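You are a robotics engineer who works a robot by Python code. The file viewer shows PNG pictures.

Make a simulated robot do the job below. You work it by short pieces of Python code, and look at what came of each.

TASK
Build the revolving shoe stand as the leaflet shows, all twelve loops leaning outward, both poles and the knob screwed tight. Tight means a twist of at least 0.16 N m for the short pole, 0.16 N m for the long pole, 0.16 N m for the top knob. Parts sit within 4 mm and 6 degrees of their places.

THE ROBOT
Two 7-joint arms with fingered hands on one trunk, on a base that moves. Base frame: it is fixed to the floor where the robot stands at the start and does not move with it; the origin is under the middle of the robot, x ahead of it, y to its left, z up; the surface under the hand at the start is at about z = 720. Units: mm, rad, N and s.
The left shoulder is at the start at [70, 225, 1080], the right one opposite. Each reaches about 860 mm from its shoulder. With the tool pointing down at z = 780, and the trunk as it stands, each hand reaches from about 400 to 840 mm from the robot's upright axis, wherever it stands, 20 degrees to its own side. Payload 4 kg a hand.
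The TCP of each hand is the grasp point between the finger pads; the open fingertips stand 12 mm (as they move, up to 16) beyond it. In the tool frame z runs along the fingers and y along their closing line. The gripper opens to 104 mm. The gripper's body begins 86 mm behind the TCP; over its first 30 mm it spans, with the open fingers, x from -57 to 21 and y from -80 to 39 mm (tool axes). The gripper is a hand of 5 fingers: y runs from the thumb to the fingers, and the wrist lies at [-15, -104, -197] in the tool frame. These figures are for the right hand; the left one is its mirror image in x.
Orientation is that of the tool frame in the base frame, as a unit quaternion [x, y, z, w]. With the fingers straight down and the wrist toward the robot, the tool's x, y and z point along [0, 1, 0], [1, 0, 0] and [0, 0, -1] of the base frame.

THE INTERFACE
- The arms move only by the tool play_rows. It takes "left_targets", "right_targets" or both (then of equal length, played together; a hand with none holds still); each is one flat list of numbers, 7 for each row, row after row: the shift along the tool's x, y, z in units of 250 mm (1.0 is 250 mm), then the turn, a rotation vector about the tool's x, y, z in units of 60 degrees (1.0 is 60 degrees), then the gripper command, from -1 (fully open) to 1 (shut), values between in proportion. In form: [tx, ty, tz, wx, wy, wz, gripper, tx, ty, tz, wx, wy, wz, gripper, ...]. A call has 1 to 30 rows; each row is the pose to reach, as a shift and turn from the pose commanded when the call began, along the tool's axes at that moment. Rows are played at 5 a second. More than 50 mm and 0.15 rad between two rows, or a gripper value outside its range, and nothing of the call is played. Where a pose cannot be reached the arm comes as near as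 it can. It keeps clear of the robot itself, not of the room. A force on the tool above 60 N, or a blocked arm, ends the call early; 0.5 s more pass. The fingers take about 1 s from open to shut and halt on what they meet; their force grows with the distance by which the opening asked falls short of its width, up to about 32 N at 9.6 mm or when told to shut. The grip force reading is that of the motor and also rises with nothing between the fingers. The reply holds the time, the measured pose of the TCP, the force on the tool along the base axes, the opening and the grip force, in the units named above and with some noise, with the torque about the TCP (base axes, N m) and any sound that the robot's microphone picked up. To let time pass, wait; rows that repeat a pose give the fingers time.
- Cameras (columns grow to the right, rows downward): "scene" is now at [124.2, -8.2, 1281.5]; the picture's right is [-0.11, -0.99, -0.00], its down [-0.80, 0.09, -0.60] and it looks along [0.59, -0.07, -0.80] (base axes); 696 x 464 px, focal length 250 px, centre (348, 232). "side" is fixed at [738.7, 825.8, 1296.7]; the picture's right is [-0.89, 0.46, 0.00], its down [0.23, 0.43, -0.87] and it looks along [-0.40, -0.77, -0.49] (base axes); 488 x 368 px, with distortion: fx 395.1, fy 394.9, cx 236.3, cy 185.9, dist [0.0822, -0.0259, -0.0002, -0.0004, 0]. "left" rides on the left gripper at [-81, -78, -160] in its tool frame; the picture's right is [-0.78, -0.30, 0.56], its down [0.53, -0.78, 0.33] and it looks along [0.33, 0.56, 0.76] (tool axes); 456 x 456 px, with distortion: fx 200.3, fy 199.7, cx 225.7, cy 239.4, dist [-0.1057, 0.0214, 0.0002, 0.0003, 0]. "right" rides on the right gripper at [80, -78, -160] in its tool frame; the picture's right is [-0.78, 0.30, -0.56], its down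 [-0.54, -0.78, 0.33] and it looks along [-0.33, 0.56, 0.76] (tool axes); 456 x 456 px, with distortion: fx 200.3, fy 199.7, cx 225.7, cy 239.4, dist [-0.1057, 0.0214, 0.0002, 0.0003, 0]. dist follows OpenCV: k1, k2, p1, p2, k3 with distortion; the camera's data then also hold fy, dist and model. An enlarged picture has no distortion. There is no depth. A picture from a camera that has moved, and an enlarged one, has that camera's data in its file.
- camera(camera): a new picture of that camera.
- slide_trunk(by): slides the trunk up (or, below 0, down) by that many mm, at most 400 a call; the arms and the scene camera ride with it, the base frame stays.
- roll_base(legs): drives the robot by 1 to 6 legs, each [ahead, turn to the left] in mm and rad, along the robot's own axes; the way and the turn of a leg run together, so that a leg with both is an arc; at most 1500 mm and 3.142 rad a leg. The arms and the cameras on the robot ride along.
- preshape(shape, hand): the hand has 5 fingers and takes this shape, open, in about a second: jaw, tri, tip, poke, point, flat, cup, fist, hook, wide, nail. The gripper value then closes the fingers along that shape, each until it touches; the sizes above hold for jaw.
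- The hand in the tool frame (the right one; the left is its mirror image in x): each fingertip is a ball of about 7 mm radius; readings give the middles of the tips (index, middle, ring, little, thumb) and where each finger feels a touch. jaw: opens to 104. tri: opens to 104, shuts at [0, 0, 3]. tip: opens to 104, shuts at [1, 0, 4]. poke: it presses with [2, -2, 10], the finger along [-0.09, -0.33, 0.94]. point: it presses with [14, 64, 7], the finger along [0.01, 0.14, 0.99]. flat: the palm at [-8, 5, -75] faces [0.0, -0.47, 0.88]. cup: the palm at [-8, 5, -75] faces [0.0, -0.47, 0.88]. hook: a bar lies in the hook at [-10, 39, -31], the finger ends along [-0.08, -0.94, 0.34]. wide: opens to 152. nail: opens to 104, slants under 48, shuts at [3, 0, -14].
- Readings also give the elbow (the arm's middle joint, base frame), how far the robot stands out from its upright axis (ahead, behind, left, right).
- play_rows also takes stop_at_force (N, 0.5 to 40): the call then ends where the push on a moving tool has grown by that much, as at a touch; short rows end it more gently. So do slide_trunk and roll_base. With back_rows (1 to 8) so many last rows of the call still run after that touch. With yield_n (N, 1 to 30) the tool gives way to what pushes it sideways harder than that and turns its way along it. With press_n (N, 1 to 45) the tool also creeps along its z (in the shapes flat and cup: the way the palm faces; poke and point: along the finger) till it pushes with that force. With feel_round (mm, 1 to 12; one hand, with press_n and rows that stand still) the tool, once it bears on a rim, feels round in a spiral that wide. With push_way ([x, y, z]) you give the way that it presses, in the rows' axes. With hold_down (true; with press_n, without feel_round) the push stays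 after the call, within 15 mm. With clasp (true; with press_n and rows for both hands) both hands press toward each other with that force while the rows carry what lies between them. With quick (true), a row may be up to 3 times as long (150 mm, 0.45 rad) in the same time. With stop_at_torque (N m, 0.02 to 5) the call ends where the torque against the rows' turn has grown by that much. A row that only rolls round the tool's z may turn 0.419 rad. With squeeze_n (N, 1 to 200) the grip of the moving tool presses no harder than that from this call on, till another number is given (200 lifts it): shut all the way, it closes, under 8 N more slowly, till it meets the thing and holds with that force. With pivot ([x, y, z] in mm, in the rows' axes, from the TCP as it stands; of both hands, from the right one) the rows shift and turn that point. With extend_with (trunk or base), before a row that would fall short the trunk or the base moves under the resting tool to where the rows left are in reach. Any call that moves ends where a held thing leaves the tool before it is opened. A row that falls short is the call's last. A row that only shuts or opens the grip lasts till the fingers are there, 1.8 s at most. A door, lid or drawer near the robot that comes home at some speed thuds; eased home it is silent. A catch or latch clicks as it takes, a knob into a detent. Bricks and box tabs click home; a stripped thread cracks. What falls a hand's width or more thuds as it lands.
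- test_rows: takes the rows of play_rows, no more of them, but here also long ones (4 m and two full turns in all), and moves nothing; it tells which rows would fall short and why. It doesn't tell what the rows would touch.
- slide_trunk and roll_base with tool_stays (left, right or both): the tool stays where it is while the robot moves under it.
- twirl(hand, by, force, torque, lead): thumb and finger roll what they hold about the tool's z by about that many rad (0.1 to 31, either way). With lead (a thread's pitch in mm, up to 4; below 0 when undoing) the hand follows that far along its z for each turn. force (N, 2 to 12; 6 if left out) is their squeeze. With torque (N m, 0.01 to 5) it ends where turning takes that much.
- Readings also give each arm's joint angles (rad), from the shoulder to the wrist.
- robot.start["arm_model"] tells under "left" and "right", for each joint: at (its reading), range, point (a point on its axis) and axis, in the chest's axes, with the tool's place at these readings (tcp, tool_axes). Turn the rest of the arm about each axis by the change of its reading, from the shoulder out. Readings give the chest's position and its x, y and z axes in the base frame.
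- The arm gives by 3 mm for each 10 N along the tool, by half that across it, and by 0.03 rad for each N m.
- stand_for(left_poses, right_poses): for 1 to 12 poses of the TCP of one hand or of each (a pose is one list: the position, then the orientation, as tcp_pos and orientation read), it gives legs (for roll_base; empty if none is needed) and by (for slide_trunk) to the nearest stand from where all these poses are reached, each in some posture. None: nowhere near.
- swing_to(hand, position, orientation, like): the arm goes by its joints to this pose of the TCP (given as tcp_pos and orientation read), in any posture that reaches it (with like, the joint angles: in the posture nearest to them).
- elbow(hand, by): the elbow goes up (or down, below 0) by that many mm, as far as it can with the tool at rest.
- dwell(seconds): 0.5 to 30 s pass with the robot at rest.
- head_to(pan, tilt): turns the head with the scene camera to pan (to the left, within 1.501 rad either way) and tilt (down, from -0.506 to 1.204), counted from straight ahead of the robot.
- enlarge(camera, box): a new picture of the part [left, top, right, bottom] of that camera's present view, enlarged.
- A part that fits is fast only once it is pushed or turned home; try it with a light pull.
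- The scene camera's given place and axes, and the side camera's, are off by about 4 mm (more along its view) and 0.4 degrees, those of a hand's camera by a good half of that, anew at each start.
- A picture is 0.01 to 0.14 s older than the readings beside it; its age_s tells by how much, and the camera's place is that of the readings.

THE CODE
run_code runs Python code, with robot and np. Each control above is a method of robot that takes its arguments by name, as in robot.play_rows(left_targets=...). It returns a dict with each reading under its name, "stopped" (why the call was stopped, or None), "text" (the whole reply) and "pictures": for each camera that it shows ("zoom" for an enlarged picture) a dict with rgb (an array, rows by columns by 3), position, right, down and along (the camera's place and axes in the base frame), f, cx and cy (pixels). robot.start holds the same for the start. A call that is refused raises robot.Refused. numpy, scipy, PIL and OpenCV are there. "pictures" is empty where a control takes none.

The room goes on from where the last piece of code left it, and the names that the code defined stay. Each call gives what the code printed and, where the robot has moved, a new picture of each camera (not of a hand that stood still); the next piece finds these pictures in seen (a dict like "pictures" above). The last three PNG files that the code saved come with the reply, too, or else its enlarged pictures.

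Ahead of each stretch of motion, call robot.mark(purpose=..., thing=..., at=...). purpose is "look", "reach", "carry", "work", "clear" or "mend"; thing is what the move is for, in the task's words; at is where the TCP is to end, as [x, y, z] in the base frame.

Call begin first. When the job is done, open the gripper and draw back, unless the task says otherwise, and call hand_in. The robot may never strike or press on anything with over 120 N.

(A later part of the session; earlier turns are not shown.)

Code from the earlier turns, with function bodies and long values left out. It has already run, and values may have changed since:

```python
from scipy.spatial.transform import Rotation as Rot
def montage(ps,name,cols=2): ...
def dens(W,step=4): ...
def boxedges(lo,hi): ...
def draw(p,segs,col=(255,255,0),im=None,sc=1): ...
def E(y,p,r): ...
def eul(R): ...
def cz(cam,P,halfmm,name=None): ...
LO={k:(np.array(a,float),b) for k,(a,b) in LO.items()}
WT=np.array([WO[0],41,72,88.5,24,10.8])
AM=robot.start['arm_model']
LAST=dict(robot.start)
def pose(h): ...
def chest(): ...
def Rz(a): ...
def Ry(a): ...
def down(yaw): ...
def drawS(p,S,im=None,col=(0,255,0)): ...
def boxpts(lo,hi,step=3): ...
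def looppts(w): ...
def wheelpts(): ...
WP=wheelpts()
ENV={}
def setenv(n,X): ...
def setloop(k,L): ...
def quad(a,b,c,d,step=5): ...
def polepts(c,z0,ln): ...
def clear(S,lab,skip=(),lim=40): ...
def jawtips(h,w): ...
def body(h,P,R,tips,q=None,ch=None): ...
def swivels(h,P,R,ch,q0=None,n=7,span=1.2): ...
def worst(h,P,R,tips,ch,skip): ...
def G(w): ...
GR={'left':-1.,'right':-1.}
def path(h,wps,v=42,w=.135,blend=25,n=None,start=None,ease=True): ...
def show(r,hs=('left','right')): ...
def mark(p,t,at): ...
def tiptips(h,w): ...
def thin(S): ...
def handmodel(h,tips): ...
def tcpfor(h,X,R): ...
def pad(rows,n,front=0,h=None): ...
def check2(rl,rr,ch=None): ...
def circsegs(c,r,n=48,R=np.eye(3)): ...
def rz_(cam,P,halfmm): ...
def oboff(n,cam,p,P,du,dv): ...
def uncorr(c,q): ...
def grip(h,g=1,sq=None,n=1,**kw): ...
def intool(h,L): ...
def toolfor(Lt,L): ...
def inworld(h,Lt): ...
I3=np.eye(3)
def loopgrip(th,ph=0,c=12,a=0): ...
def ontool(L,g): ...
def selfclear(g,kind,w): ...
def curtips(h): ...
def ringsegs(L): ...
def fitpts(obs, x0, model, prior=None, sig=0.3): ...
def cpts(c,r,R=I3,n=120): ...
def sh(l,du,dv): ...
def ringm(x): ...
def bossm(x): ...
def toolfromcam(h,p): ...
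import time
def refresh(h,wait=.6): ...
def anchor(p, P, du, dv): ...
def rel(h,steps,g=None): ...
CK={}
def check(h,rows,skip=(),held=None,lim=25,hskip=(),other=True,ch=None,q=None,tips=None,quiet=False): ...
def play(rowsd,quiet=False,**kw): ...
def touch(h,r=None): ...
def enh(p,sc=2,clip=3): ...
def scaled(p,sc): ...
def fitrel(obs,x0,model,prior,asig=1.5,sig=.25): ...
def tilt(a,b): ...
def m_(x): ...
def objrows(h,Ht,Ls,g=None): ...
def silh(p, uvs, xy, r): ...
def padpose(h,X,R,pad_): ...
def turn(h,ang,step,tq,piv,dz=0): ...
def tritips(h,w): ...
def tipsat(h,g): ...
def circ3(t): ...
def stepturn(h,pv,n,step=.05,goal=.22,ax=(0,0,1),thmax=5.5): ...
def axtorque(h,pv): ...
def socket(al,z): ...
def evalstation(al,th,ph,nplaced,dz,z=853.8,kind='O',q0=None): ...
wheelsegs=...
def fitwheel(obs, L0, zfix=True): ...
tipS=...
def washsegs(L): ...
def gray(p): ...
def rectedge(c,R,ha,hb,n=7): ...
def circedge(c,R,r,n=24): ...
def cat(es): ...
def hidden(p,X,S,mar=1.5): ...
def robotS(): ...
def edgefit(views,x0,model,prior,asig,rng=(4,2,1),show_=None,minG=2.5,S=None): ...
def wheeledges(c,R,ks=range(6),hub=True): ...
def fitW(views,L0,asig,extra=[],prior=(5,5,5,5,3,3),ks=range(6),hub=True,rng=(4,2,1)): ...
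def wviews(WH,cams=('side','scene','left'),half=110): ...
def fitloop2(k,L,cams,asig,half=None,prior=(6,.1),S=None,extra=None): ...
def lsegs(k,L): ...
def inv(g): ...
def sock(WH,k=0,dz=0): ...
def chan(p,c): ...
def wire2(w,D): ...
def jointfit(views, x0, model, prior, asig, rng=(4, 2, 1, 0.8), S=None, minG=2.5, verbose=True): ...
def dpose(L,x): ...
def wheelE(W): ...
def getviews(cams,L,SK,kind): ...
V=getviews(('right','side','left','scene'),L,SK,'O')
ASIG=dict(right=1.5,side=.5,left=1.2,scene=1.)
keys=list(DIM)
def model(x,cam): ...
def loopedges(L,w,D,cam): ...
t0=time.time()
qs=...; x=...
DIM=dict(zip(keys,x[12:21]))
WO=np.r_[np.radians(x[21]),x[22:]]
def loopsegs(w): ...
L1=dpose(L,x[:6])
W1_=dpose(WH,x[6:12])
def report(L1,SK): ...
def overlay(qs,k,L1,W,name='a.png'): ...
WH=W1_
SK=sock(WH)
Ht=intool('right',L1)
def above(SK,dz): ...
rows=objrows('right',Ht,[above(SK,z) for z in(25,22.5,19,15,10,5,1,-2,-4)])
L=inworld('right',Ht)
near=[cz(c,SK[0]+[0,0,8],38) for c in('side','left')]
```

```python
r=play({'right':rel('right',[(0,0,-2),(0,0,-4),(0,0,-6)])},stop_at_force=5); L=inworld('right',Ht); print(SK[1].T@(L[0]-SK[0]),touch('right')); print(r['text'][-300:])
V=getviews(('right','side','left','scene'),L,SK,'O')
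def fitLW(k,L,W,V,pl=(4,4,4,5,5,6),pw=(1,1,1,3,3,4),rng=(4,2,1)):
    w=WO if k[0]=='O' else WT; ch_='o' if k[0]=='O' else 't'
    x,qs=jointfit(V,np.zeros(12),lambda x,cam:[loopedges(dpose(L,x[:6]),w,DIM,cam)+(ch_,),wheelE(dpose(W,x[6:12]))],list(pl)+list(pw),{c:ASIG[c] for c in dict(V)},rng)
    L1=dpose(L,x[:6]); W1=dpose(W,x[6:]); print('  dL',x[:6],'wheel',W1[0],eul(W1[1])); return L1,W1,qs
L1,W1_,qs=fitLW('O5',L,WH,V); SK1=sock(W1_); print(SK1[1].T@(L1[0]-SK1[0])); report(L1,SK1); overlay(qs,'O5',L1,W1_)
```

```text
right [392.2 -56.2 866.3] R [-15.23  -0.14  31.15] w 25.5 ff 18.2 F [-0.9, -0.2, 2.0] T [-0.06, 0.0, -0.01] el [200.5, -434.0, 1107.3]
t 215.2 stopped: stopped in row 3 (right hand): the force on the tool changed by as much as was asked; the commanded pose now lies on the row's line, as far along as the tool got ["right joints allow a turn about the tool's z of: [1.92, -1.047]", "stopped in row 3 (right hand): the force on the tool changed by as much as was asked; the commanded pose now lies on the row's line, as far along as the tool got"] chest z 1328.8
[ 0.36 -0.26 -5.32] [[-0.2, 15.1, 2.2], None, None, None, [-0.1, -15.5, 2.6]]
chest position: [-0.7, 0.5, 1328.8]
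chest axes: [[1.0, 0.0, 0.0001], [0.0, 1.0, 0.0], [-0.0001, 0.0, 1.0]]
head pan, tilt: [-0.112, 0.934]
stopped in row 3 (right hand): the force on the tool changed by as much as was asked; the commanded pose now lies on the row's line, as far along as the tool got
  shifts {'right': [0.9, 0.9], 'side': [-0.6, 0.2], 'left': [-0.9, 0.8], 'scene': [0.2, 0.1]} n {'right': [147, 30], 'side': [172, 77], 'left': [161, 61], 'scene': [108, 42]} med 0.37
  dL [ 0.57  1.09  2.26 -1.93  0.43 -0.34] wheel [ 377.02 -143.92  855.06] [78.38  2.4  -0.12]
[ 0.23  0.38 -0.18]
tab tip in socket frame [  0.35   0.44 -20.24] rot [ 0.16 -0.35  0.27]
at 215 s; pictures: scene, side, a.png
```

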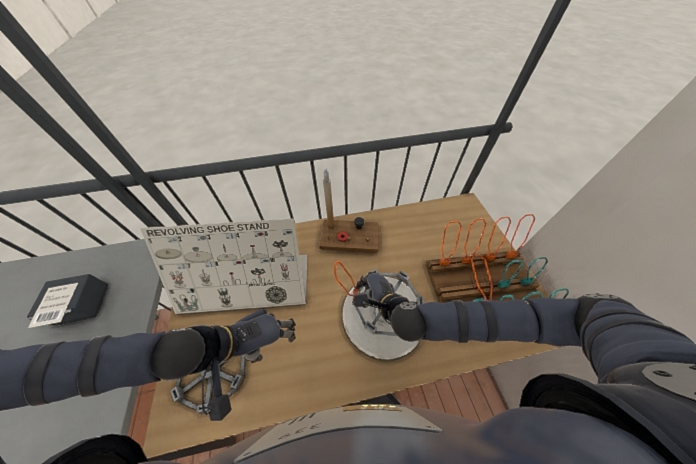

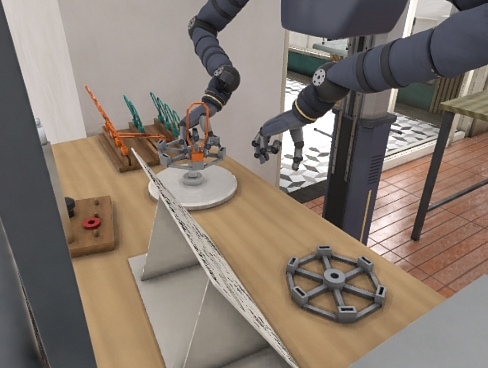

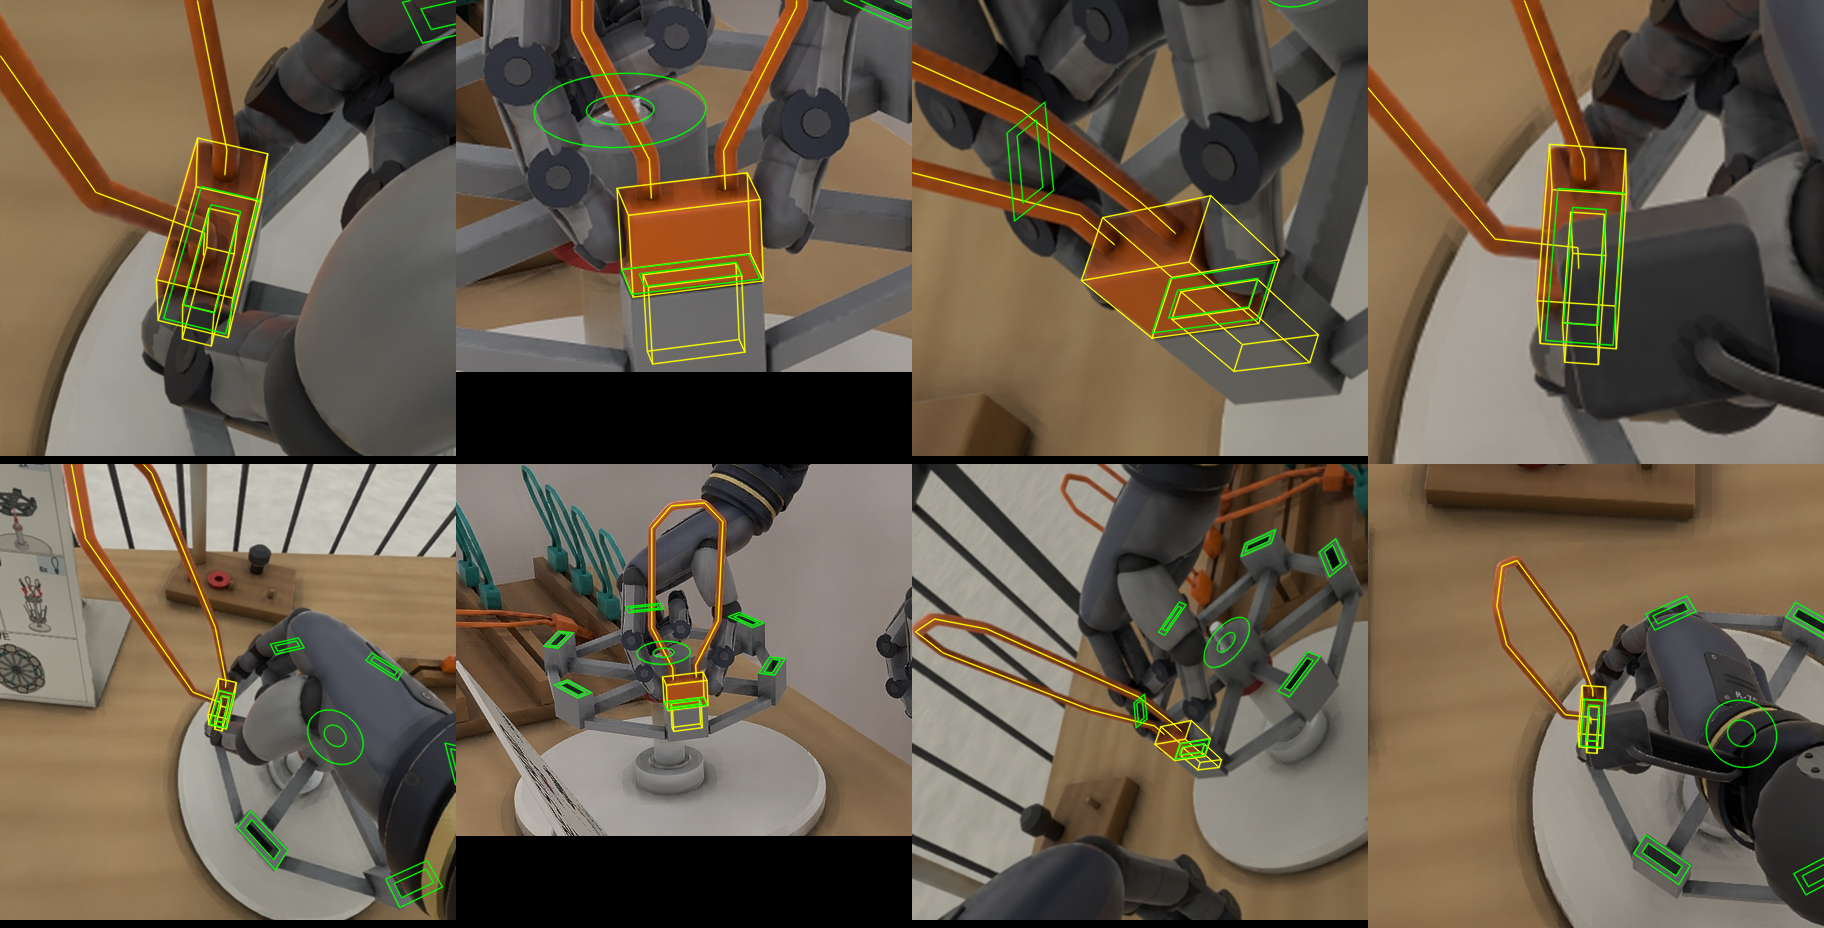

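```python
LP={'O':np.concatenate([dens(wire2(WO,DIM),3)+d for d in np.r_[np.eye(3),-np.eye(3)]*2.5]+[boxpts((-7,-15.3,0),(7,15.3,21)),boxpts((-3,-11,-20),(3,11,0))])}
WT=np.array([WO[0],40.5,70.5,87,24,11.2]); LP['T']=np.concatenate([dens(wire2(WT,DIM),3)+d for d in np.r_[np.eye(3),-np.eye(3)]*2.5]+[boxpts((-7,-15.3,0),(7,15.3,21)),boxpts((-3,-11,-20),(3,11,0))])
def wire(w): return wire2(w,DIM)
CEN=np.array([377.1,-144.6])
def arcrows(h,ang,lift,cen,n=None):
    P,R=pose(h); n=n or int(abs(ang)/7.2)+2; c=np.r_[cen,P[2]]; i=np.arange(n); v=np.minimum(1,np.minimum((i+1)/2.2,(n-i)/2.6)); s=np.cumsum(v)/v.sum()
    return [(c+Rz(ang*t)@(P-c)+[0,0,lift*min(1,t*8)],Rz(ang*t)@R,GR[h]) for t in s]
rows=arcrows('right',-60,2.2,CEN+(pose('right')[0]-toolfor(Ht,L1)[0])[:2]*0,n=11)
if check('right',rows,tips=curtips('right'),skip=('wh',)):
    mark('work','lower wheel',rows[-1][0]); r=play({'right':rows}); print(LAST['right_joint angles'])
    mark('clear','orange loop',rows[-1][0]); r=grip('right',G(44))
    WH=(WH[0],Rz(-60)@WH[1]); PL={'O5':0}
    L=sock(WH,0); V=[(c,cz(c,WH[0]+[0,0,50],150)) for c in('side','scene','left')]
    L1,WH,qs=fitLW('O5',L,WH,V); report(L1,sock(WH))
    montage([draw(q,wheelsegs(WH),(0,255,0),draw(q,lsegs('O5',L1))) for q in qs],'a.png',3)
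```

```text
right 11 rows; ik err 0.3 joint margin 0.18 j 6 q [ 0.4   0.37 -1.21  1.78 -0.29 -1.82  2.58] elbow [ 199.59 -325.92 1042.54] 
   {'sp': (19.5, 'f3', 0.0)}
right [ 460.1 -114.7  868. ] R [-75.27   0.18  31.26] w 25.4 ff 17.8 F [-3.1, -0.6, 0.5] T [0.0, 0.01, 0.02] el [195.9, -324.5, 1040.8]
t 217.6 stopped: None ["right joints allow a turn about the tool's z of: [1.396, -6.283]"] chest z 1329.3
[0.384, 0.367, -1.19, 1.789, -0.305, -1.815, 2.566]
right [ 460.8 -113.4  868.2] R [-75.09  -0.01  31.35] w 44.2 ff 0.0 F [0.2, -0.7, -0.2] T [-0.01, 0.01, 0.02] el [195.9, -324.5, 1040.8]
t 219.1 stopped: None ["right joints allow a turn about the tool's z of: [1.396, -6.283]"] chest z 1329.3
[-0.2, 28.5, 3.1] [-1.3, -30.1, 3.5]
  shifts {'side': [-0.2, 0.1], 'scene': [1.1, 0.8], 'left': [-0.0, -0.0]} n {'side': [112, 68], 'scene': [64, 18], 'left': [68, 74]} med 0.3
  dL [-0.51  1.72 -1.71 -0.97  3.32  0.81] wheel [ 376.72 -145.    854.91] [20.23  2.    0.13]
tab tip in socket frame [ -0.08  -0.24 -19.37] rot [-0.08  1.4  -0.15]
at 219 s; pictures: scene, right, side
```

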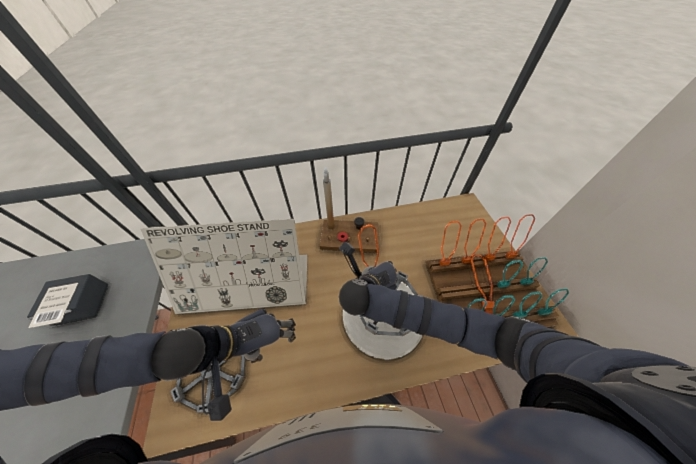

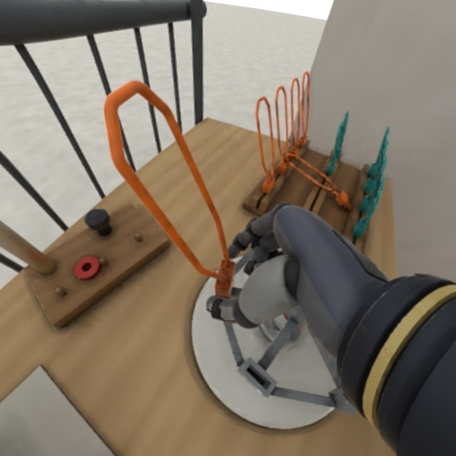

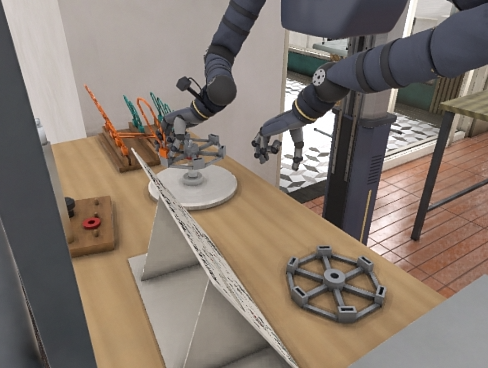

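```python
def setplaced():
    setenv('wh',WP@WH[1].T+WH[0])
    for k,i in PL.items():
        L=sock(WH,i); L=(L[0],L[1]@Ry(1.4)); setenv('p'+k,LP[k[0]]@L[1].T+L[0])
setplaced()
def fitL(k,L,cams,prior=(4,4,4,3,5,3),rng=(4,2,1),near=True,asig=None):
    w=WO if k[0]=='O' else WT; ch_='o' if k[0]=='O' else 't'; V=[]
    for c in cams:
        V.append((c,cz(c,L[0]+L[1]@[15,0,78 if ch_=='o' else 50],105 if ch_=='o' else 78)))
        if near: V.append((c,cz(c,L[0]+L[1]@[0,0,15],40)))
    x,qs=jointfit(V,np.zeros(6),lambda x,cam:[loopedges(dpose(L,x),w,DIM,cam)+(ch_,)],prior,asig or {c:ASIG[c] for c in cams},rng,verbose=True)
    L1=dpose(L,x); print(k,L1[0],eul(L1[1]),'d',x); return L1,qs
for k in('O1','O2','O3','O4','O6'):
    L=LO[k]; L=(L[0]+[1,1,1.5],L[1]@Ry(-2.3)); L,qs=fitL(k,L,('scene','side','right')); setloop(k,L)
    if k in('O2','O6'): montage([draw(q,lsegs(k,L))[:,(q['rgb'].shape[1]-456)//2:][:,:456] for q in qs[0::2]+qs[1::2]],k+'.png',3)
```

```text
shifts {'scene': [-0.1, 0.2], 'side': [0.0, -1.2], 'right': [-2.1, -2.4]} n {'scene': [189], 'side': [139], 'right': [185]} med 0.61
O1 [ 513.02 -380.66  764.17] [ 0.55  3.3  -0.2 ] d [ 0.89 -0.3   0.31  0.07 -0.45  0.78]
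  shifts {'scene': [-0.1, 5.3], 'side': [-0.0, -0.0], 'right': [-0.3, 2.8]} n {'scene': [174], 'side': [119], 'right': [178]} med 0.76
O2 [ 510.   -460.06  759.73] [0.19 3.2  0.22] d [-1.18 -1.25 -4.   -1.17 -1.77  0.34]
  shifts {'scene': [-0.0, 6.2], 'side': [-0.0, -2.1], 'right': [-0.3, 3.3]} n {'scene': [180], 'side': [65], 'right': [177]} med 0.6
O3 [ 510.09 -540.96  758.97] [0.27 2.41 0.03] d [-1.38 -2.5  -4.65 -2.01 -1.88  0.39]
  shifts {'scene': [0.0, 0.3], 'side': [-0.0, 0.0], 'right': [-2.9, -2.8]} n {'scene': [187], 'side': [120], 'right': [182]} med 0.62
O4 [ 515.44 -621.34  762.96] [ 0.22  2.24 -0.14] d [ 1.54 -0.04 -0.84 -0.13 -1.46 -0.28]
  shifts {'scene': [0.0, 1.7], 'side': [0.0, -0.0], 'right': [-1.3, -0.4]} n {'scene': [138], 'side': [97], 'right': [187]} med 0.64
O6 [ 349.17 -472.7   749.93] [ 5.4  62.74 12.34] d [-1.05 -0.29 -3.15  0.43 -0.29 -0.09]
at 219 s; pictures: O2.png, O6.png
```

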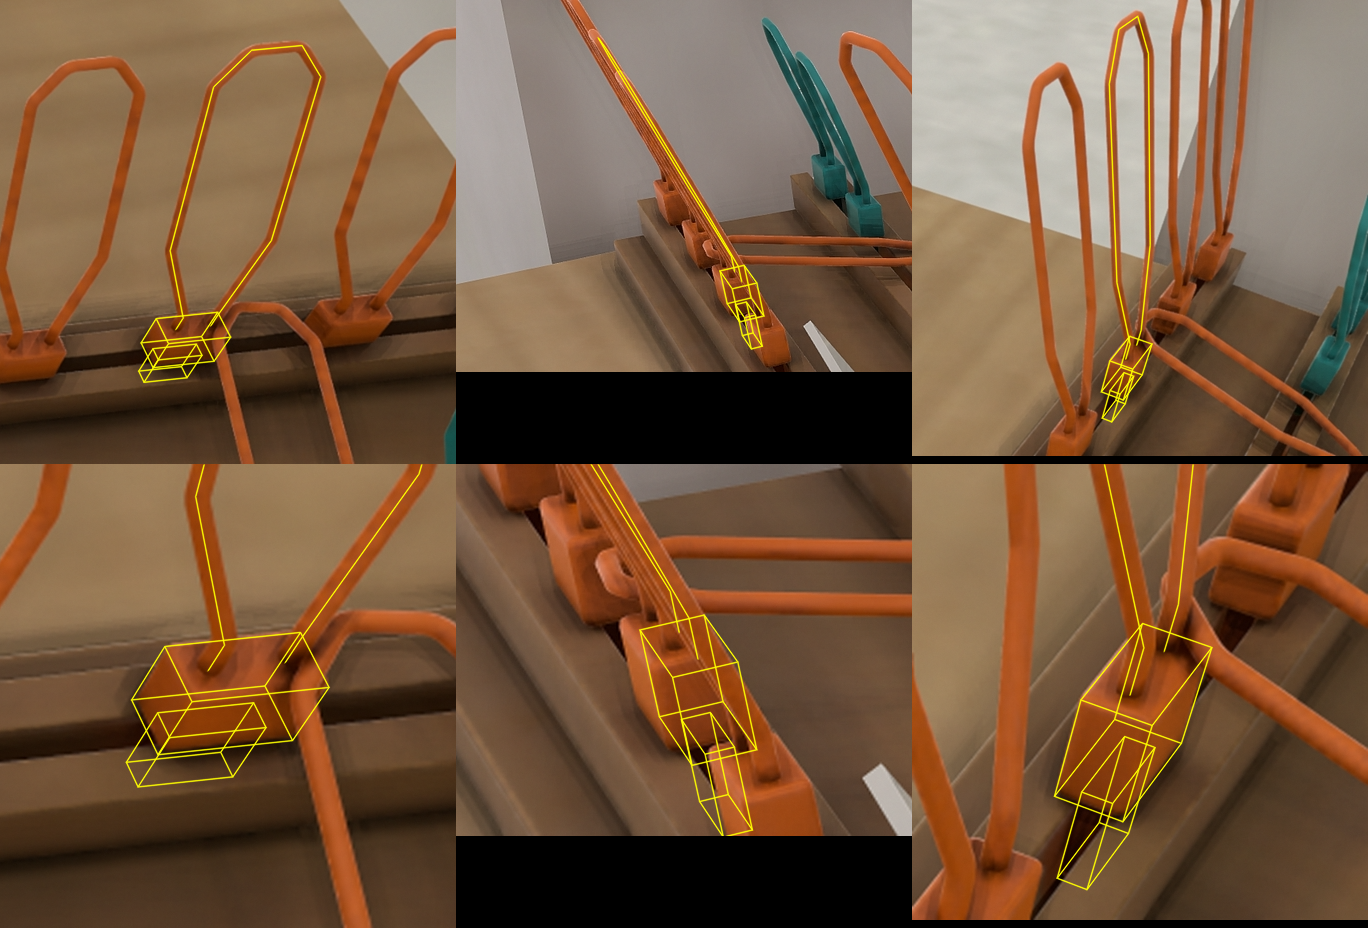

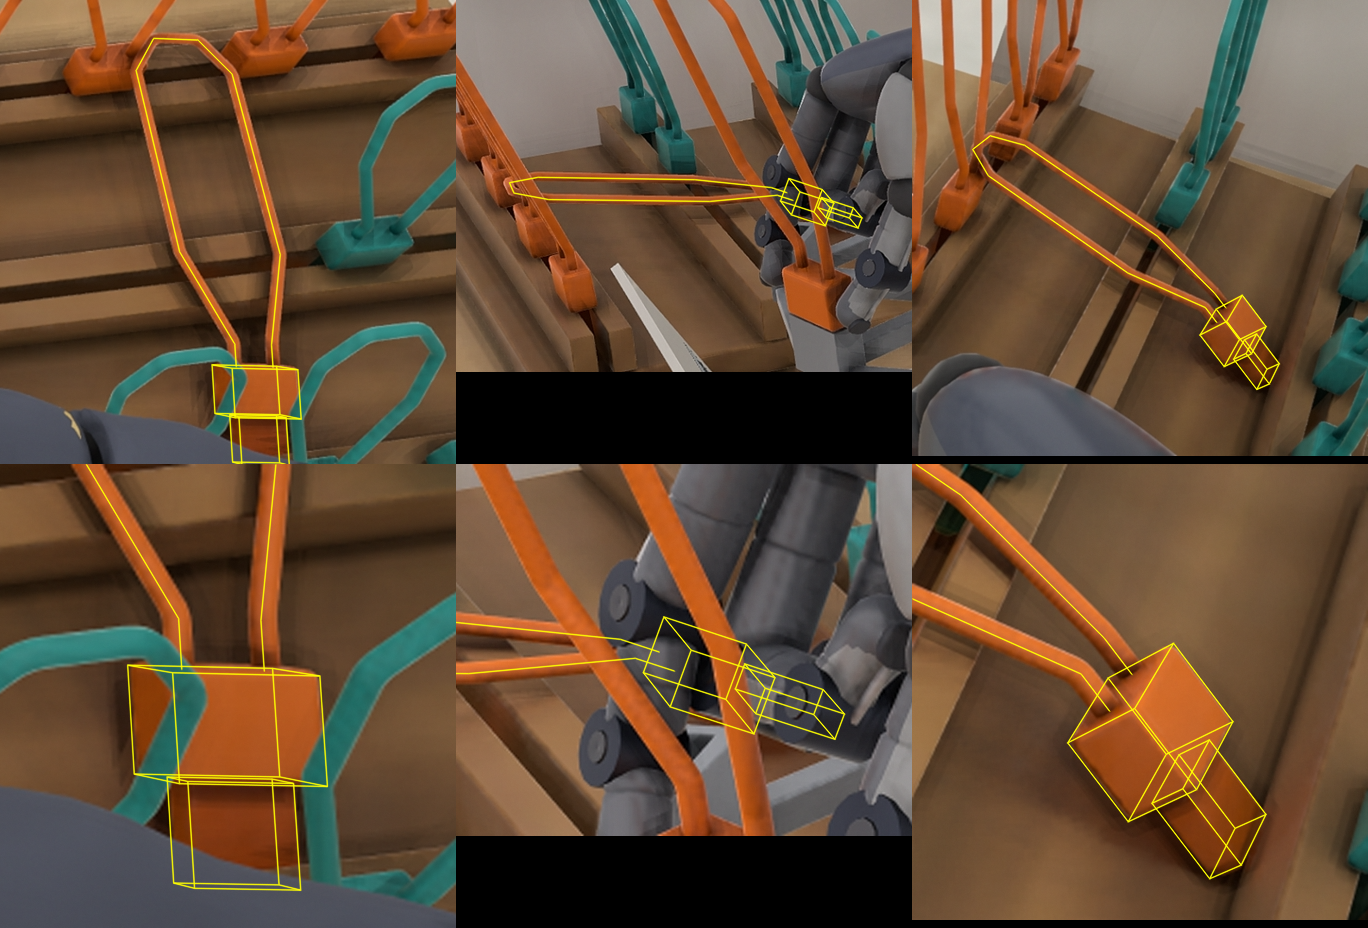

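```python
PRE={}
_cz0=cz
def cz(cam,P,halfmm,name=None):
    p=_cz0(cam,P,halfmm,name)
    if cam in PRE: p['position']=p['position']+p['right']*PRE[cam][0]+p['down']*PRE[cam][1]
    return p
setloop('O2',(np.array([513.6,-461,763.7]),E(.45,3.1,0))); setloop('O3',(np.array([514.3,-541.2,763.6]),E(.45,3,0))); setloop('O4',(np.array([515,-621.4,763.5]),E(.45,3,0)))
PRE['right']=(-2.4,-2.6)
L,qs=fitL('O6',(LO['O6'][0]+[1,0,2.5],LO['O6'][1]),('scene','right'),asig=dict(scene=.2,right=.3)); setloop('O6',L); PRE.clear()
for k in('T1','T2','T3','T4','T5','T6'): setloop(k,(LO[k][0]+[1.5,1,1.3],E(.5,-.3,0)))
rk=[boxpts((-134,-162,722),(134,162,736.5),5)]
for xr in(-100,0,100): rk+=[boxpts((xr-13,-160,736),(xr-3.5,160,763.5)),boxpts((xr+3.5,-160,736),(xr+13,160,763.5))]
setenv('rack',np.concatenate(rk)@Rz(.45).T+[413.5,-501,0])
for th in(36,40,44,48):
    P,R=ontool(LO['O6'],loopgrip(th,0,13)); print(th,clear(*body('right',P,R,tiptips('right',44)),skip=['O6'],lim=25))
```

```text
shifts {'scene': [0.0, -0.0], 'right': [0.0, 0.6]} n {'scene': [138], 'right': [185]} med 0.62
O6 [ 350.75 -472.69  751.06] [ 5.1  63.04 12.34] d [ 0.58  0.01 -1.37 -0.03  0.3  -0.3 ]
36 {'O1': (-2.2, 'cam'), 'O2': (1.8, 'cam'), 'T2': (13.5, 'f3'), 'T3': (16.4, 'f3'), 'T5': (3.9, 'f0'), 'rack': (9.7, 'f0')}
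40 {'O1': (8.1, 'cam'), 'O2': (10.7, 'cam'), 'T2': (10.4, 'f3'), 'T3': (11.9, 'f3'), 'T5': (8.8, 'f0'), 'rack': (9.8, 'f0')}
44 {'O1': (19.5, 'cam'), 'O2': (21.4, 'cam'), 'T2': (6.4, 'palm'), 'T3': (7.9, 'f3'), 'T5': (14.1, 'f0'), 'rack': (9.8, 'f0')}
48 {'T2': (-1.4, 'palm'), 'T3': (5.0, 'f3'), 'T5': (19.7, 'f0'), 'rack': (9.9, 'f0')}
at 219 s; pictures: 588_zoom.png, 590_zoom.png, 592_zoom.png
```

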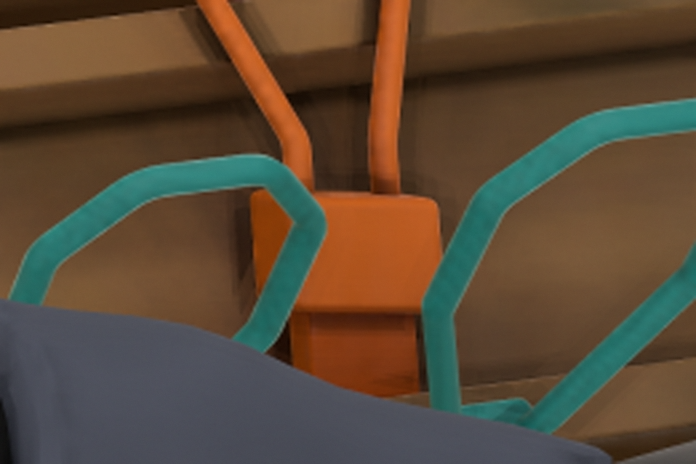

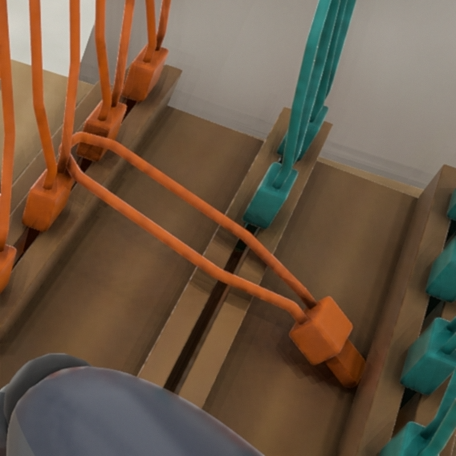

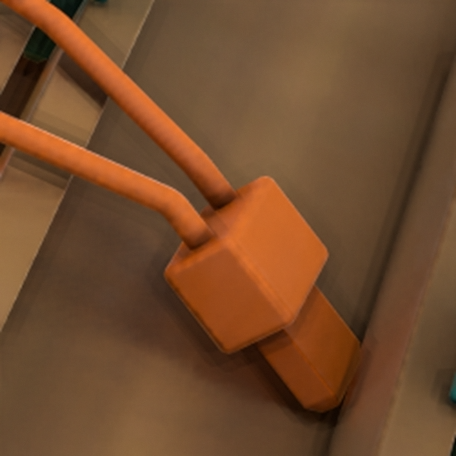

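```python
gO6=loopgrip(42,0,13); Pg,Rg=ontool(LO['O6'],gO6); P,R=pose('right')
ap=np.array([.24,0,.97])
wp=[(P-R[:,2]*45,R),(P-R[:,2]*100+[-10,-15,10],R),([385,-260,985],down(-65)@Ry(12)),(Pg+ap*185+[-12,25,0],down(-90)@Ry(-8)),(Pg+ap*130,Rg),(Pg+ap*35,Rg)]
rows=path('right',wp,blend=25); check('right',rows)
rows2=path('right',[(Pg,Rg)],start=rows[-1][:2],v=16); check('right',rows2,q=CK['right']['q'])
```

```text
right 16 rows; ik err 1.2 joint margin 0.02 j 6 q [ 0.17  0.23  0.25  1.33 -0.44 -1.75  1.19] elbow [ 142.93 -304.87 1017.28] 
   {'sp': (23.1, 'f3', 0.0), 'wh': (24.9, 'f0', 0.0), 'pO5': (7.8, 'f0', 0.0), 'T2': (4.9, 'f3', 14.0), 'T3': (10.8, 'f3', 15.0), 'T5': (12.3, 'f0', 15.0), 'O1': (17.7, 'cam', 15.0), 'O2': (19.5, 'cam', 15.0), 'O6': (18.6, 'f0', 15.0)}
right 4 rows; ik err 0.1 joint margin 0.27 j 6 q [ 0.16  0.22  0.25  1.23 -0.44 -1.65  1.24] elbow [ 140.14 -301.92 1015.89] 
   {'O1': (13.7, 'cam', 3.0), 'O2': (15.9, 'cam', 3.0), 'O6': (3.9, 'th', 3.0), 'T2': (5.9, 'f3', 0.0), 'T3': (9.8, 'f3', 2.0), 'T5': (11.0, 'f0', 1.5), 'rack': (9.8, 'f0', 3.0)}
at 219 s; pictures: none, as the robot has not moved
```

```python
def fam(P,R,ch=None,skip=(),tips=None,q0=None,h='right',n=8,every=2):
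    ch=ch or chest(); rg=np.array(AM[h]['range'])
    sw=swivels(h,P,R,ch,q0=q0,n=n); last=None
    for q,e,er,pts in sw[::every]:
        if last is not None and np.linalg.norm(pts[3]-last)<15: continue
        last=pts[3]; c=clear(*body(h,P,R,tips if tips is not None else tiptips(h,40),q,ch),skip=skip,lim=30); m_=np.minimum(q-rg[:,0],rg[:,1]-q)
        print('   el',np.round(pts[3]),'q',q,'mg',round(m_.min(),2),'j',m_.argmin()+1,{k:v[0] for k,v in c.items() if v[1] in('arm','wrist')})
print('O6'); fam(Pg,Rg)
print('now'); fam(*pose('right'))
print('O4'); fam(*ontool(LO['O4'],loopgrip(12,0,14)))
print('O2'); fam(*ontool(LO['O2'],loopgrip(30,0,14)))
```

```text
O6
   el [ 153. -268. 1012.] q [ 0.2   0.11  0.42  1.23 -0.62 -1.59  1.13] mg 0.42 j 6 {}
   el [ 140. -301. 1016.] q [ 0.16  0.22  0.25  1.23 -0.45 -1.65  1.24] mg 0.35 j 6 {}
   el [ 131. -366. 1037.] q [ 0.14  0.45 -0.08  1.23 -0.09 -1.72  1.47] mg 0.29 j 6 {}
   el [ 142. -419. 1073.] q [ 0.21  0.66 -0.45  1.23  0.26 -1.7   1.71] mg 0.31 j 6 {}
   el [ 168. -455. 1114.] q [ 0.37  0.82 -0.85  1.23  0.57 -1.61  1.9 ] mg 0.4 j 6 {}
   el [ 200. -471. 1152.] q [ 0.61  0.9  -1.29  1.23  0.82 -1.49  2.04] mg 0.51 j 6 {}
   el [ 235. -473. 1187.] q [ 0.88  0.91 -1.75  1.23  1.04 -1.35  2.15] mg 0.65 j 6 {}
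   el [ 274. -460. 1219.] q [ 1.13  0.84 -2.2   1.23  1.26 -1.18  2.23] mg 0.37 j 3 {}
   el [ 308. -435. 1241.] q [ 1.28  0.73 -2.55  1.23  1.48 -1.02  2.27] mg 0.02 j 3 {}
now
   el [  62. -209.  999.] q [-0.07 -0.01 -0.58  1.79 -0.83 -1.47  2.04] mg 0.39 j 2 {}
   el [  38. -164. 1006.] q [-0.15 -0.16 -0.44  1.79 -0.94 -1.33  1.93] mg 0.24 j 2 {}
   el [  21. -116. 1021.] q [-0.22 -0.31 -0.31  1.79 -1.05 -1.18  1.83] mg 0.09 j 2 {}
   el [  17.  -97. 1029.] q [-0.24 -0.38 -0.25  1.79 -1.08 -1.12  1.79] mg 0.02 j 2 {}
   el [ 195. -325. 1041.] q [ 0.39  0.37 -1.19  1.78 -0.31 -1.81  2.57] mg 0.2 j 6 {}
   el [ 261. -341. 1086.] q [ 0.66  0.42 -1.53  1.79 -0.02 -1.86  2.85] mg 0.15 j 6 {}
   el [ 289. -340. 1111.] q [ 0.8   0.42 -1.69  1.78  0.11 -1.85  2.98] mg 0.02 j 7 {}
O4
   el [ 237. -333. 1066.] q [ 0.51  0.3   0.65  0.75 -0.63 -0.86  1.19] mg 0.7 j 2 {'T5': 16.5}
   el [ 253. -316. 1070.] q [ 0.57  0.24  0.86  0.75 -0.79 -0.8   1.1 ] mg 0.64 j 2 {'T5': 16.5}
   el [ 204. -393. 1079.] q [ 0.42  0.53  0.02  0.75 -0.15 -0.97  1.5 ] mg 0.72 j 4 {'T5': 16.5}
   el [ 202. -428. 1105.] q [ 0.46  0.69 -0.43  0.75  0.15 -0.97  1.71] mg 0.72 j 4 {'T5': 16.5}
   el [ 212. -452. 1136.] q [ 0.59  0.81 -0.9   0.75  0.42 -0.92  1.89] mg 0.72 j 4 {'T5': 16.5}
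   el [ 231. -462. 1166.] q [ 0.76  0.86 -1.38  0.75  0.67 -0.85  2.04] mg 0.72 j 4 {'T5': 16.5}
   el [ 255. -461. 1192.] q [ 0.96  0.86 -1.86  0.75  0.91 -0.75  2.18] mg 0.7 j 3 {'T5': 16.5}
   el [ 283. -448. 1213.] q [ 1.13  0.79 -2.34  0.75  1.17 -0.63  2.29] mg 0.23 j 3 {'T5': 16.5}
   el [ 296. -438. 1220.] q [ 1.19  0.74 -2.55  0.75  1.3  -0.57  2.33] mg 0.02 j 3 {'T5': 16.5}
O2
   el [ 129. -234. 1004.] q [ 0.13  0.    0.43  1.34 -0.6  -0.86  1.54] mg 0.41 j 2 {}
   el [ 149. -198. 1010.] q [ 0.19 -0.11  0.61  1.34 -0.67 -0.77  1.38] mg 0.29 j 2 {}
   el [ 108. -354. 1028.] q [ 0.06  0.41 -0.12  1.34 -0.34 -1.06  2.01] mg 0.81 j 2 {}
   el [ 128. -418. 1068.] q [ 0.15  0.66 -0.51  1.34 -0.15 -1.13  2.31] mg 0.69 j 7 {}
   el [ 162. -455. 1112.] q [ 0.35  0.82 -0.94  1.34  0.03 -1.14  2.57] mg 0.43 j 7 {}
   el [ 201. -470. 1152.] q [ 0.62  0.9  -1.4   1.34  0.18 -1.12  2.8 ] mg 0.21 j 7 {}
   el [ 238. -469. 1184.] q [ 0.88  0.89 -1.81  1.34  0.3  -1.08  2.98] mg 0.02 j 7 {}
at 219 s; pictures: none, as the robot has not moved
```

```python
def evalstation(al,th,ph,nplaced,dz,z=853.8,kind='O',q0=None,w=40):
    saved=dict(ENV); ENV.clear()
    for k in range(1,nplaced+1):
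        L=socket(al-60*k,z); setenv('P%d'%k,LP[kind]@(L[1]@Ry(1.4)).T+L[0])
    ch=(np.array([0.5,0,1080.+dz]),I3); g=loopgrip(th,ph,13); P,R=ontool(socket(al,z),g); out=[]; rg=np.array(AM['right']['range'])
    for q,e,er,pts in swivels('right',P,R,ch,q0=q0 if q0 is not None else [.6,.8,-1.5,2.1,-.16,-1,2.1],n=6):
        c=clear(*body('right',P,R,tiptips('right',w),q,ch),lim=30); mg=float(np.minimum(q-rg[:,0],rg[:,1]-q).min()); cl=min([v[0] for v in c.values()]+[30])
        if mg>.08 and cl>8: out.append((int(pts[3][2]),round(cl)))
    ENV.clear(); ENV.update(saved); return out
for dz in(250,350):
    for th,ph,n_ in((12,0,4),(30,0,3),(25,10,5)):
        print('trunk',dz,'theta',th,'phi',ph,'placed',n_)
        for al in(20,50,80,110,140,170): print('   ',al,evalstation(al,th,ph,n_,dz))
```

```text
trunk 250 theta 12 phi 0 placed 4
    20 [(1093, 13), (1121, 25), (1152, 25), (1184, 25)]
    50 [(1112, 10), (1142, 25), (1175, 25), (1210, 25), (1246, 25)]
    80 [(1139, 16), (1169, 25), (1202, 25), (1235, 25), (1268, 25)]
    110 [(1033, 23), (1049, 18), (1068, 12), (1154, 10), (1178, 16), (1204, 23), (1231, 25), (1258, 25)]
    140 [(1109, 25), (1129, 25), (1149, 25), (1167, 25), (1185, 25), (1203, 25), (1220, 25), (1237, 25), (1254, 25), (1270, 25)]
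    170 [(1264, 25), (1286, 25)]
trunk 250 theta 30 phi 0 placed 3
    20 [(1002, 17), (1014, 20)]
    50 [(1005, 20), (1008, 20), (1009, 20), (1020, 20), (1155, 13), (1185, 20)]
    80 [(1019, 20), (1029, 20), (1043, 20), (1060, 20), (1079, 20), (1098, 20), (1119, 20), (1140, 20), (1163, 20), (1188, 20), (1214, 20), (1240, 20)]
    110 [(1071, 20), (1089, 20), (1107, 20), (1124, 20), (1140, 20), (1156, 20), (1171, 20), (1187, 20), (1204, 20), (1221, 20), (1240, 20)]
    140 [(1221, 20), (1235, 20), (1243, 20), (1247, 20), (1249, 20), (1250, 20), (1251, 20), (1252, 20), (1253, 20), (1254, 20), (1256, 20), (1257, 20), (1260, 20)]
    170 [(1189, 20), (1210, 20), (1230, 20), (1249, 20), (1265, 20), (1279, 20)]
trunk 250 theta 25 phi 10 placed 5
    20 [(1098, 17), (1126, 17), (1156, 17)]
    50 [(1157, 17), (1188, 17), (1220, 17)]
    80 [(1140, 14), (1165, 17), (1191, 17), (1219, 17), (1247, 17), (1275, 17)]
    110 [(1192, 11), (1214, 16), (1234, 17), (1254, 17), (1273, 17)]
    140 [(1193, 10), (1217, 14), (1241, 17), (1262, 17), (1277, 17), (1286, 17)]
    170 [(1175, 17), (1200, 17), (1225, 17), (1250, 17), (1273, 17), (1292, 17)]
trunk 350 theta 12 phi 0 placed 4
    20 [(1129, 20), (1147, 25), (1167, 25), (1190, 25), (1215, 25), (1241, 25)]
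    50 [(1138, 18), (1158, 25), (1180, 25), (1205, 25), (1231, 25), (1258, 25), (1286, 25)]
    80 [(1104, 20), (1107, 10), (1160, 11), (1180, 20), (1202, 25), (1225, 25), (1250, 25), (1276, 25)]
    110 [(1127, 25), (1138, 25), (1151, 25), (1165, 25), (1181, 24), (1197, 25), (1215, 25), (1233, 25), (1253, 25), (1273, 25)]
    140 [(1190, 25), (1205, 25), (1218, 25), (1230, 25), (1242, 25), (1253, 25), (1264, 25), (1275, 25), (1286, 25), (1299, 25)]
    170 [(1285, 25), (1298, 25), (1306, 25), (1310, 25), (1312, 25), (1314, 25), (1316, 25), (1317, 25), (1319, 25), (1320, 25)]
trunk 350 theta 30 phi 0 placed 3
    20 [(1099, 20), (1105, 20), (1116, 20), (1149, 11), (1169, 20)]
    50 [(1104, 20), (1105, 20), (1108, 20), (1111, 20), (1121, 20), (1135, 20), (1151, 20), (1170, 19), (1190, 20), (1212, 20)]
    80 [(1114, 20), (1120, 20), (1129, 20), (1140, 20), (1152, 20), (1167, 20), (1182, 20), (1199, 20), (1217, 20), (1236, 20), (1256, 20)]
    110 [(1161, 20), (1171, 20), (1181, 20), (1191, 20), (1200, 20), (1209, 20), (1219, 20), (1230, 20), (1242, 20), (1255, 20), (1270, 20), (1286, 20)]
    140 [(1232, 20), (1244, 20), (1253, 20), (1259, 20), (1263, 20), (1266, 20), (1269, 20), (1272, 20), (1274, 20), (1277, 20), (1281, 20), (1286, 20), (1294, 20)]
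    170 [(1219, 20), (1237, 20), (1254, 20), (1269, 20), (1283, 20), (1294, 20), (1305, 20)]
trunk 350 theta 25 phi 10 placed 5
    20 [(1100, 9), (1131, 9), (1149, 17), (1170, 17), (1193, 17)]
    50 [(1119, 9), (1134, 17), (1152, 17), (1172, 17), (1194, 17), (1217, 17), (1241, 17)]
    80 [(1184, 14), (1203, 17), (1223, 17), (1243, 17), (1264, 17), (1286, 17)]
    110 [(1201, 10), (1217, 14), (1232, 17), (1246, 17), (1260, 17), (1273, 17), (1287, 17), (1300, 17)]
    140 [(1273, 17), (1290, 17), (1300, 17), (1304, 17), (1306, 17), (1308, 17), (1309, 17), (1310, 17), (1310, 17), (1311, 17), (1312, 17), (1314, 17), (1315, 17)]
    170 [(1239, 17), (1260, 17), (1279, 17), (1296, 17), (1310, 17), (1321, 17)]
at 219 s; pictures: none, as the robot has not moved
```

```python
P,R=pose('right')
wp=[(P-R[:,2]*45,R),(P-R[:,2]*85+[-10,-20,5],down(-60)@Ry(25)),([385,-280,955],down(-55)@Ry(12)),(Pg+ap*175+[-10,20,0],down(-85)@Ry(-8)),(Pg+ap*125,Rg),(Pg+ap*35,Rg)]
rows=path('right',wp,blend=25)
if check('right',rows) and CK['right']['mg']>.05:
    mark('reach','orange loop',Pg); r=play({'right':rows}); print(LAST['right_joint angles'])
    L,qs=fitL('O6',LO['O6'],('right','scene','left'),prior=(2,2,1.5,2,2,2))
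    print(intool('right',L)[0],inv(gO6)[0]+[0,0,0]-(Rg.T@(-ap*35)))
    montage([drawS(q,tipS('right'),draw(q,lsegs('O6',L)))[:,(q['rgb'].shape[1]-456)//2:][:,:456] for q in qs[0::2]+qs[1::2]],'a.png',3)
```

```text
right 17 rows; ik err 0.1 joint margin 0.07 j 6 q [ 0.45  0.9  -0.93  1.33  0.66 -1.66  1.94] elbow [ 174.48 -471.89 1137.17] 
   {'sp': (23.0, 'f3', 0.0), 'wh': (24.6, 'f0', 0.0), 'pO5': (7.6, 'f0', 0.0), 'T2': (4.9, 'f3', 15.0), 'T3': (10.8, 'f3', 16.0), 'T5': (12.3, 'f0', 16.0), 'O1': (17.7, 'cam', 16.0), 'O2': (19.5, 'cam', 16.0), 'O6': (18.6, 'f0', 16.0)}
right [ 370.2 -475.9  794.4] R [-95.96   5.53 -21.56] w 44.2 ff 0.0 F [-0.5, -0.1, -1.1] T [-0.02, -0.01, -0.03] el [167.0, -467.3, 1130.2]
t 223.1 stopped: None ["right joints allow a turn about the tool's z of: [1.047, -1.571]"] chest z 1328.9
[0.4, 0.88, -0.855, 1.335, 0.614, -1.688, 1.911]
  shifts {'right': [-2.5, 0.4], 'scene': [0.3, 1.2], 'left': [0.1, -2.5]} n {'right': [166], 'scene': [89], 'left': [153]} med 0.71
O6 [ 350.   -473.5   749.68] [ 6.16 62.47 12.98] d [-0.75 -0.8  -1.38  0.35 -0.54  0.49]
[-2.55  4.02 48.9 ] [-13.13  -4.95 -21.16]
at 223 s; pictures: scene, right, side, a.png
```

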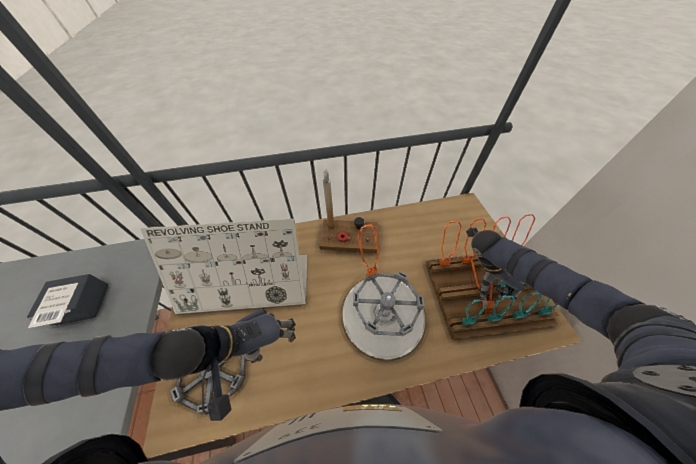

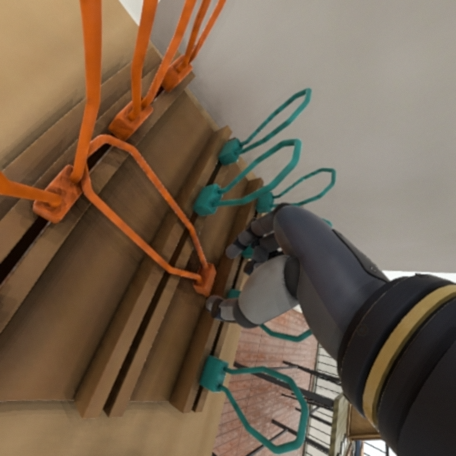

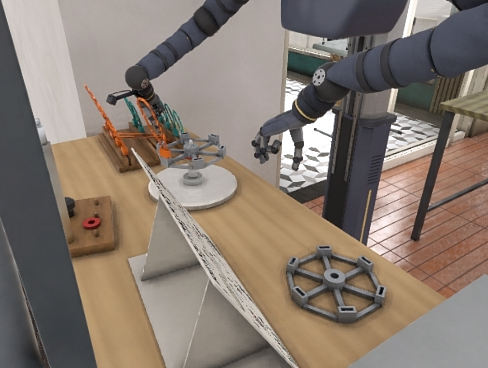

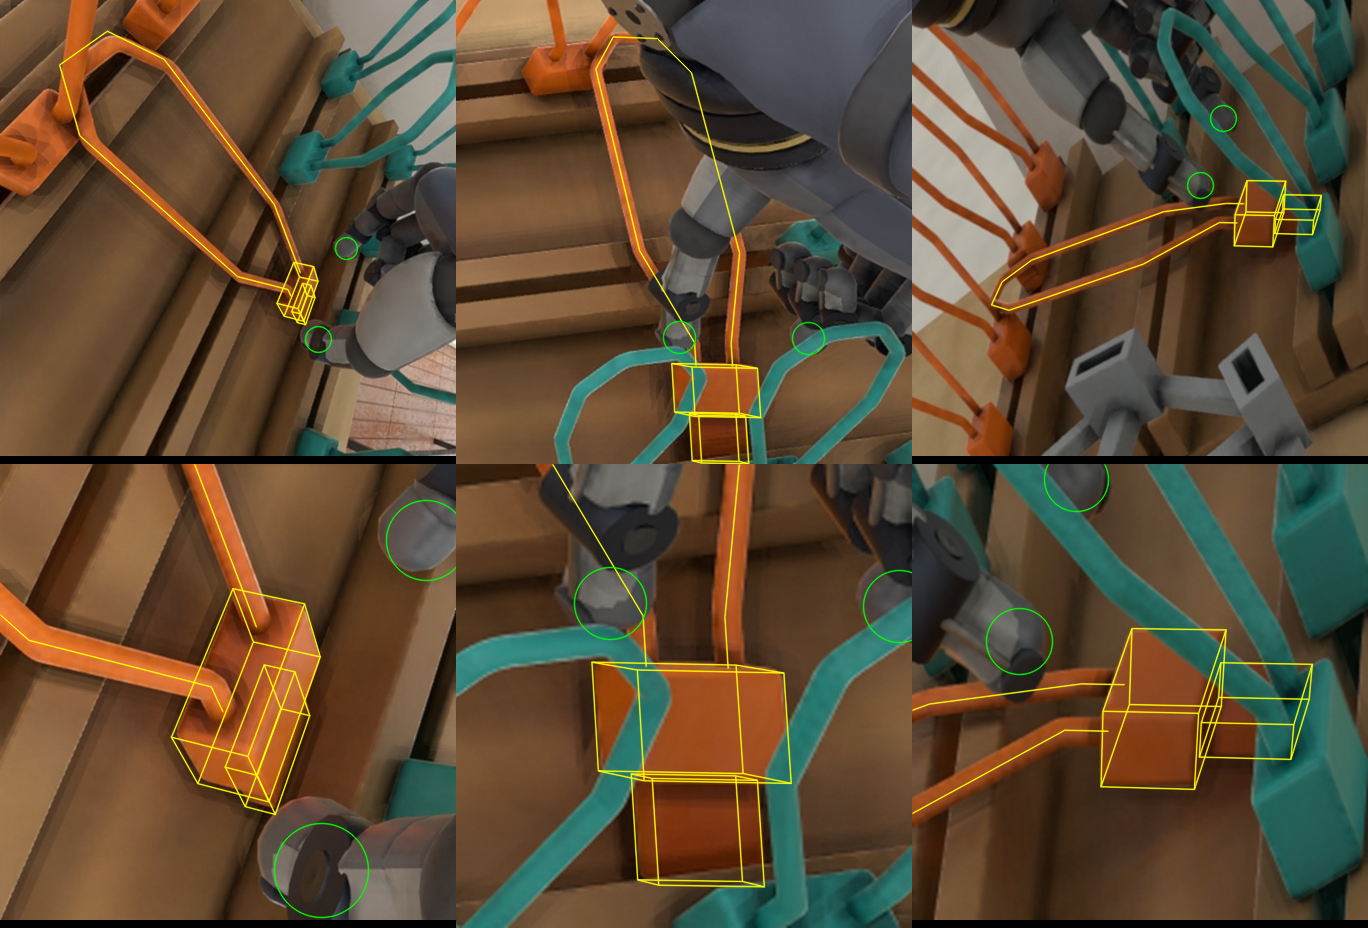

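```python
setloop('O6',(np.array([350.4,-473.1,750.4]),Rot.from_matrix([L[1],LO['O6'][1]]).mean().as_matrix()))
Pg,Rg=ontool(LO['O6'],gO6)
rows=path('right',[(Pg,Rg,G(44))],v=16); r=play({'right':rows}); print(pose('right')[0]-Pg)
L=LO['O6']; ims=[cz(c,L[0]+L[1]@[0,0,13],36) for c in('right','scene','left')]
montage([drawS(q,tipS('right'),draw(q,lsegs('O6',L)))[:,(q['rgb'].shape[1]-456)//2:][:,:456] for q in ims]+[q['rgb'][:,(q['rgb'].shape[1]-456)//2:][:,:456] for q in ims],'a.png',3)
```

```text
right [ 362.7 -476.1  759.9] R [-96.08   5.5  -21.67] w 44.2 ff 0.0 F [-0.8, -0.3, 0.6] T [0.01, -0.03, 0.01] el [168.5, -453.2, 1114.8]
t 224.2 stopped: None ["right joints allow a turn about the tool's z of: [0.873, -1.396]"] chest z 1328.9
[-0.21 -0.03  0.37]
at 224 s; pictures: scene, right, side, a.png
```

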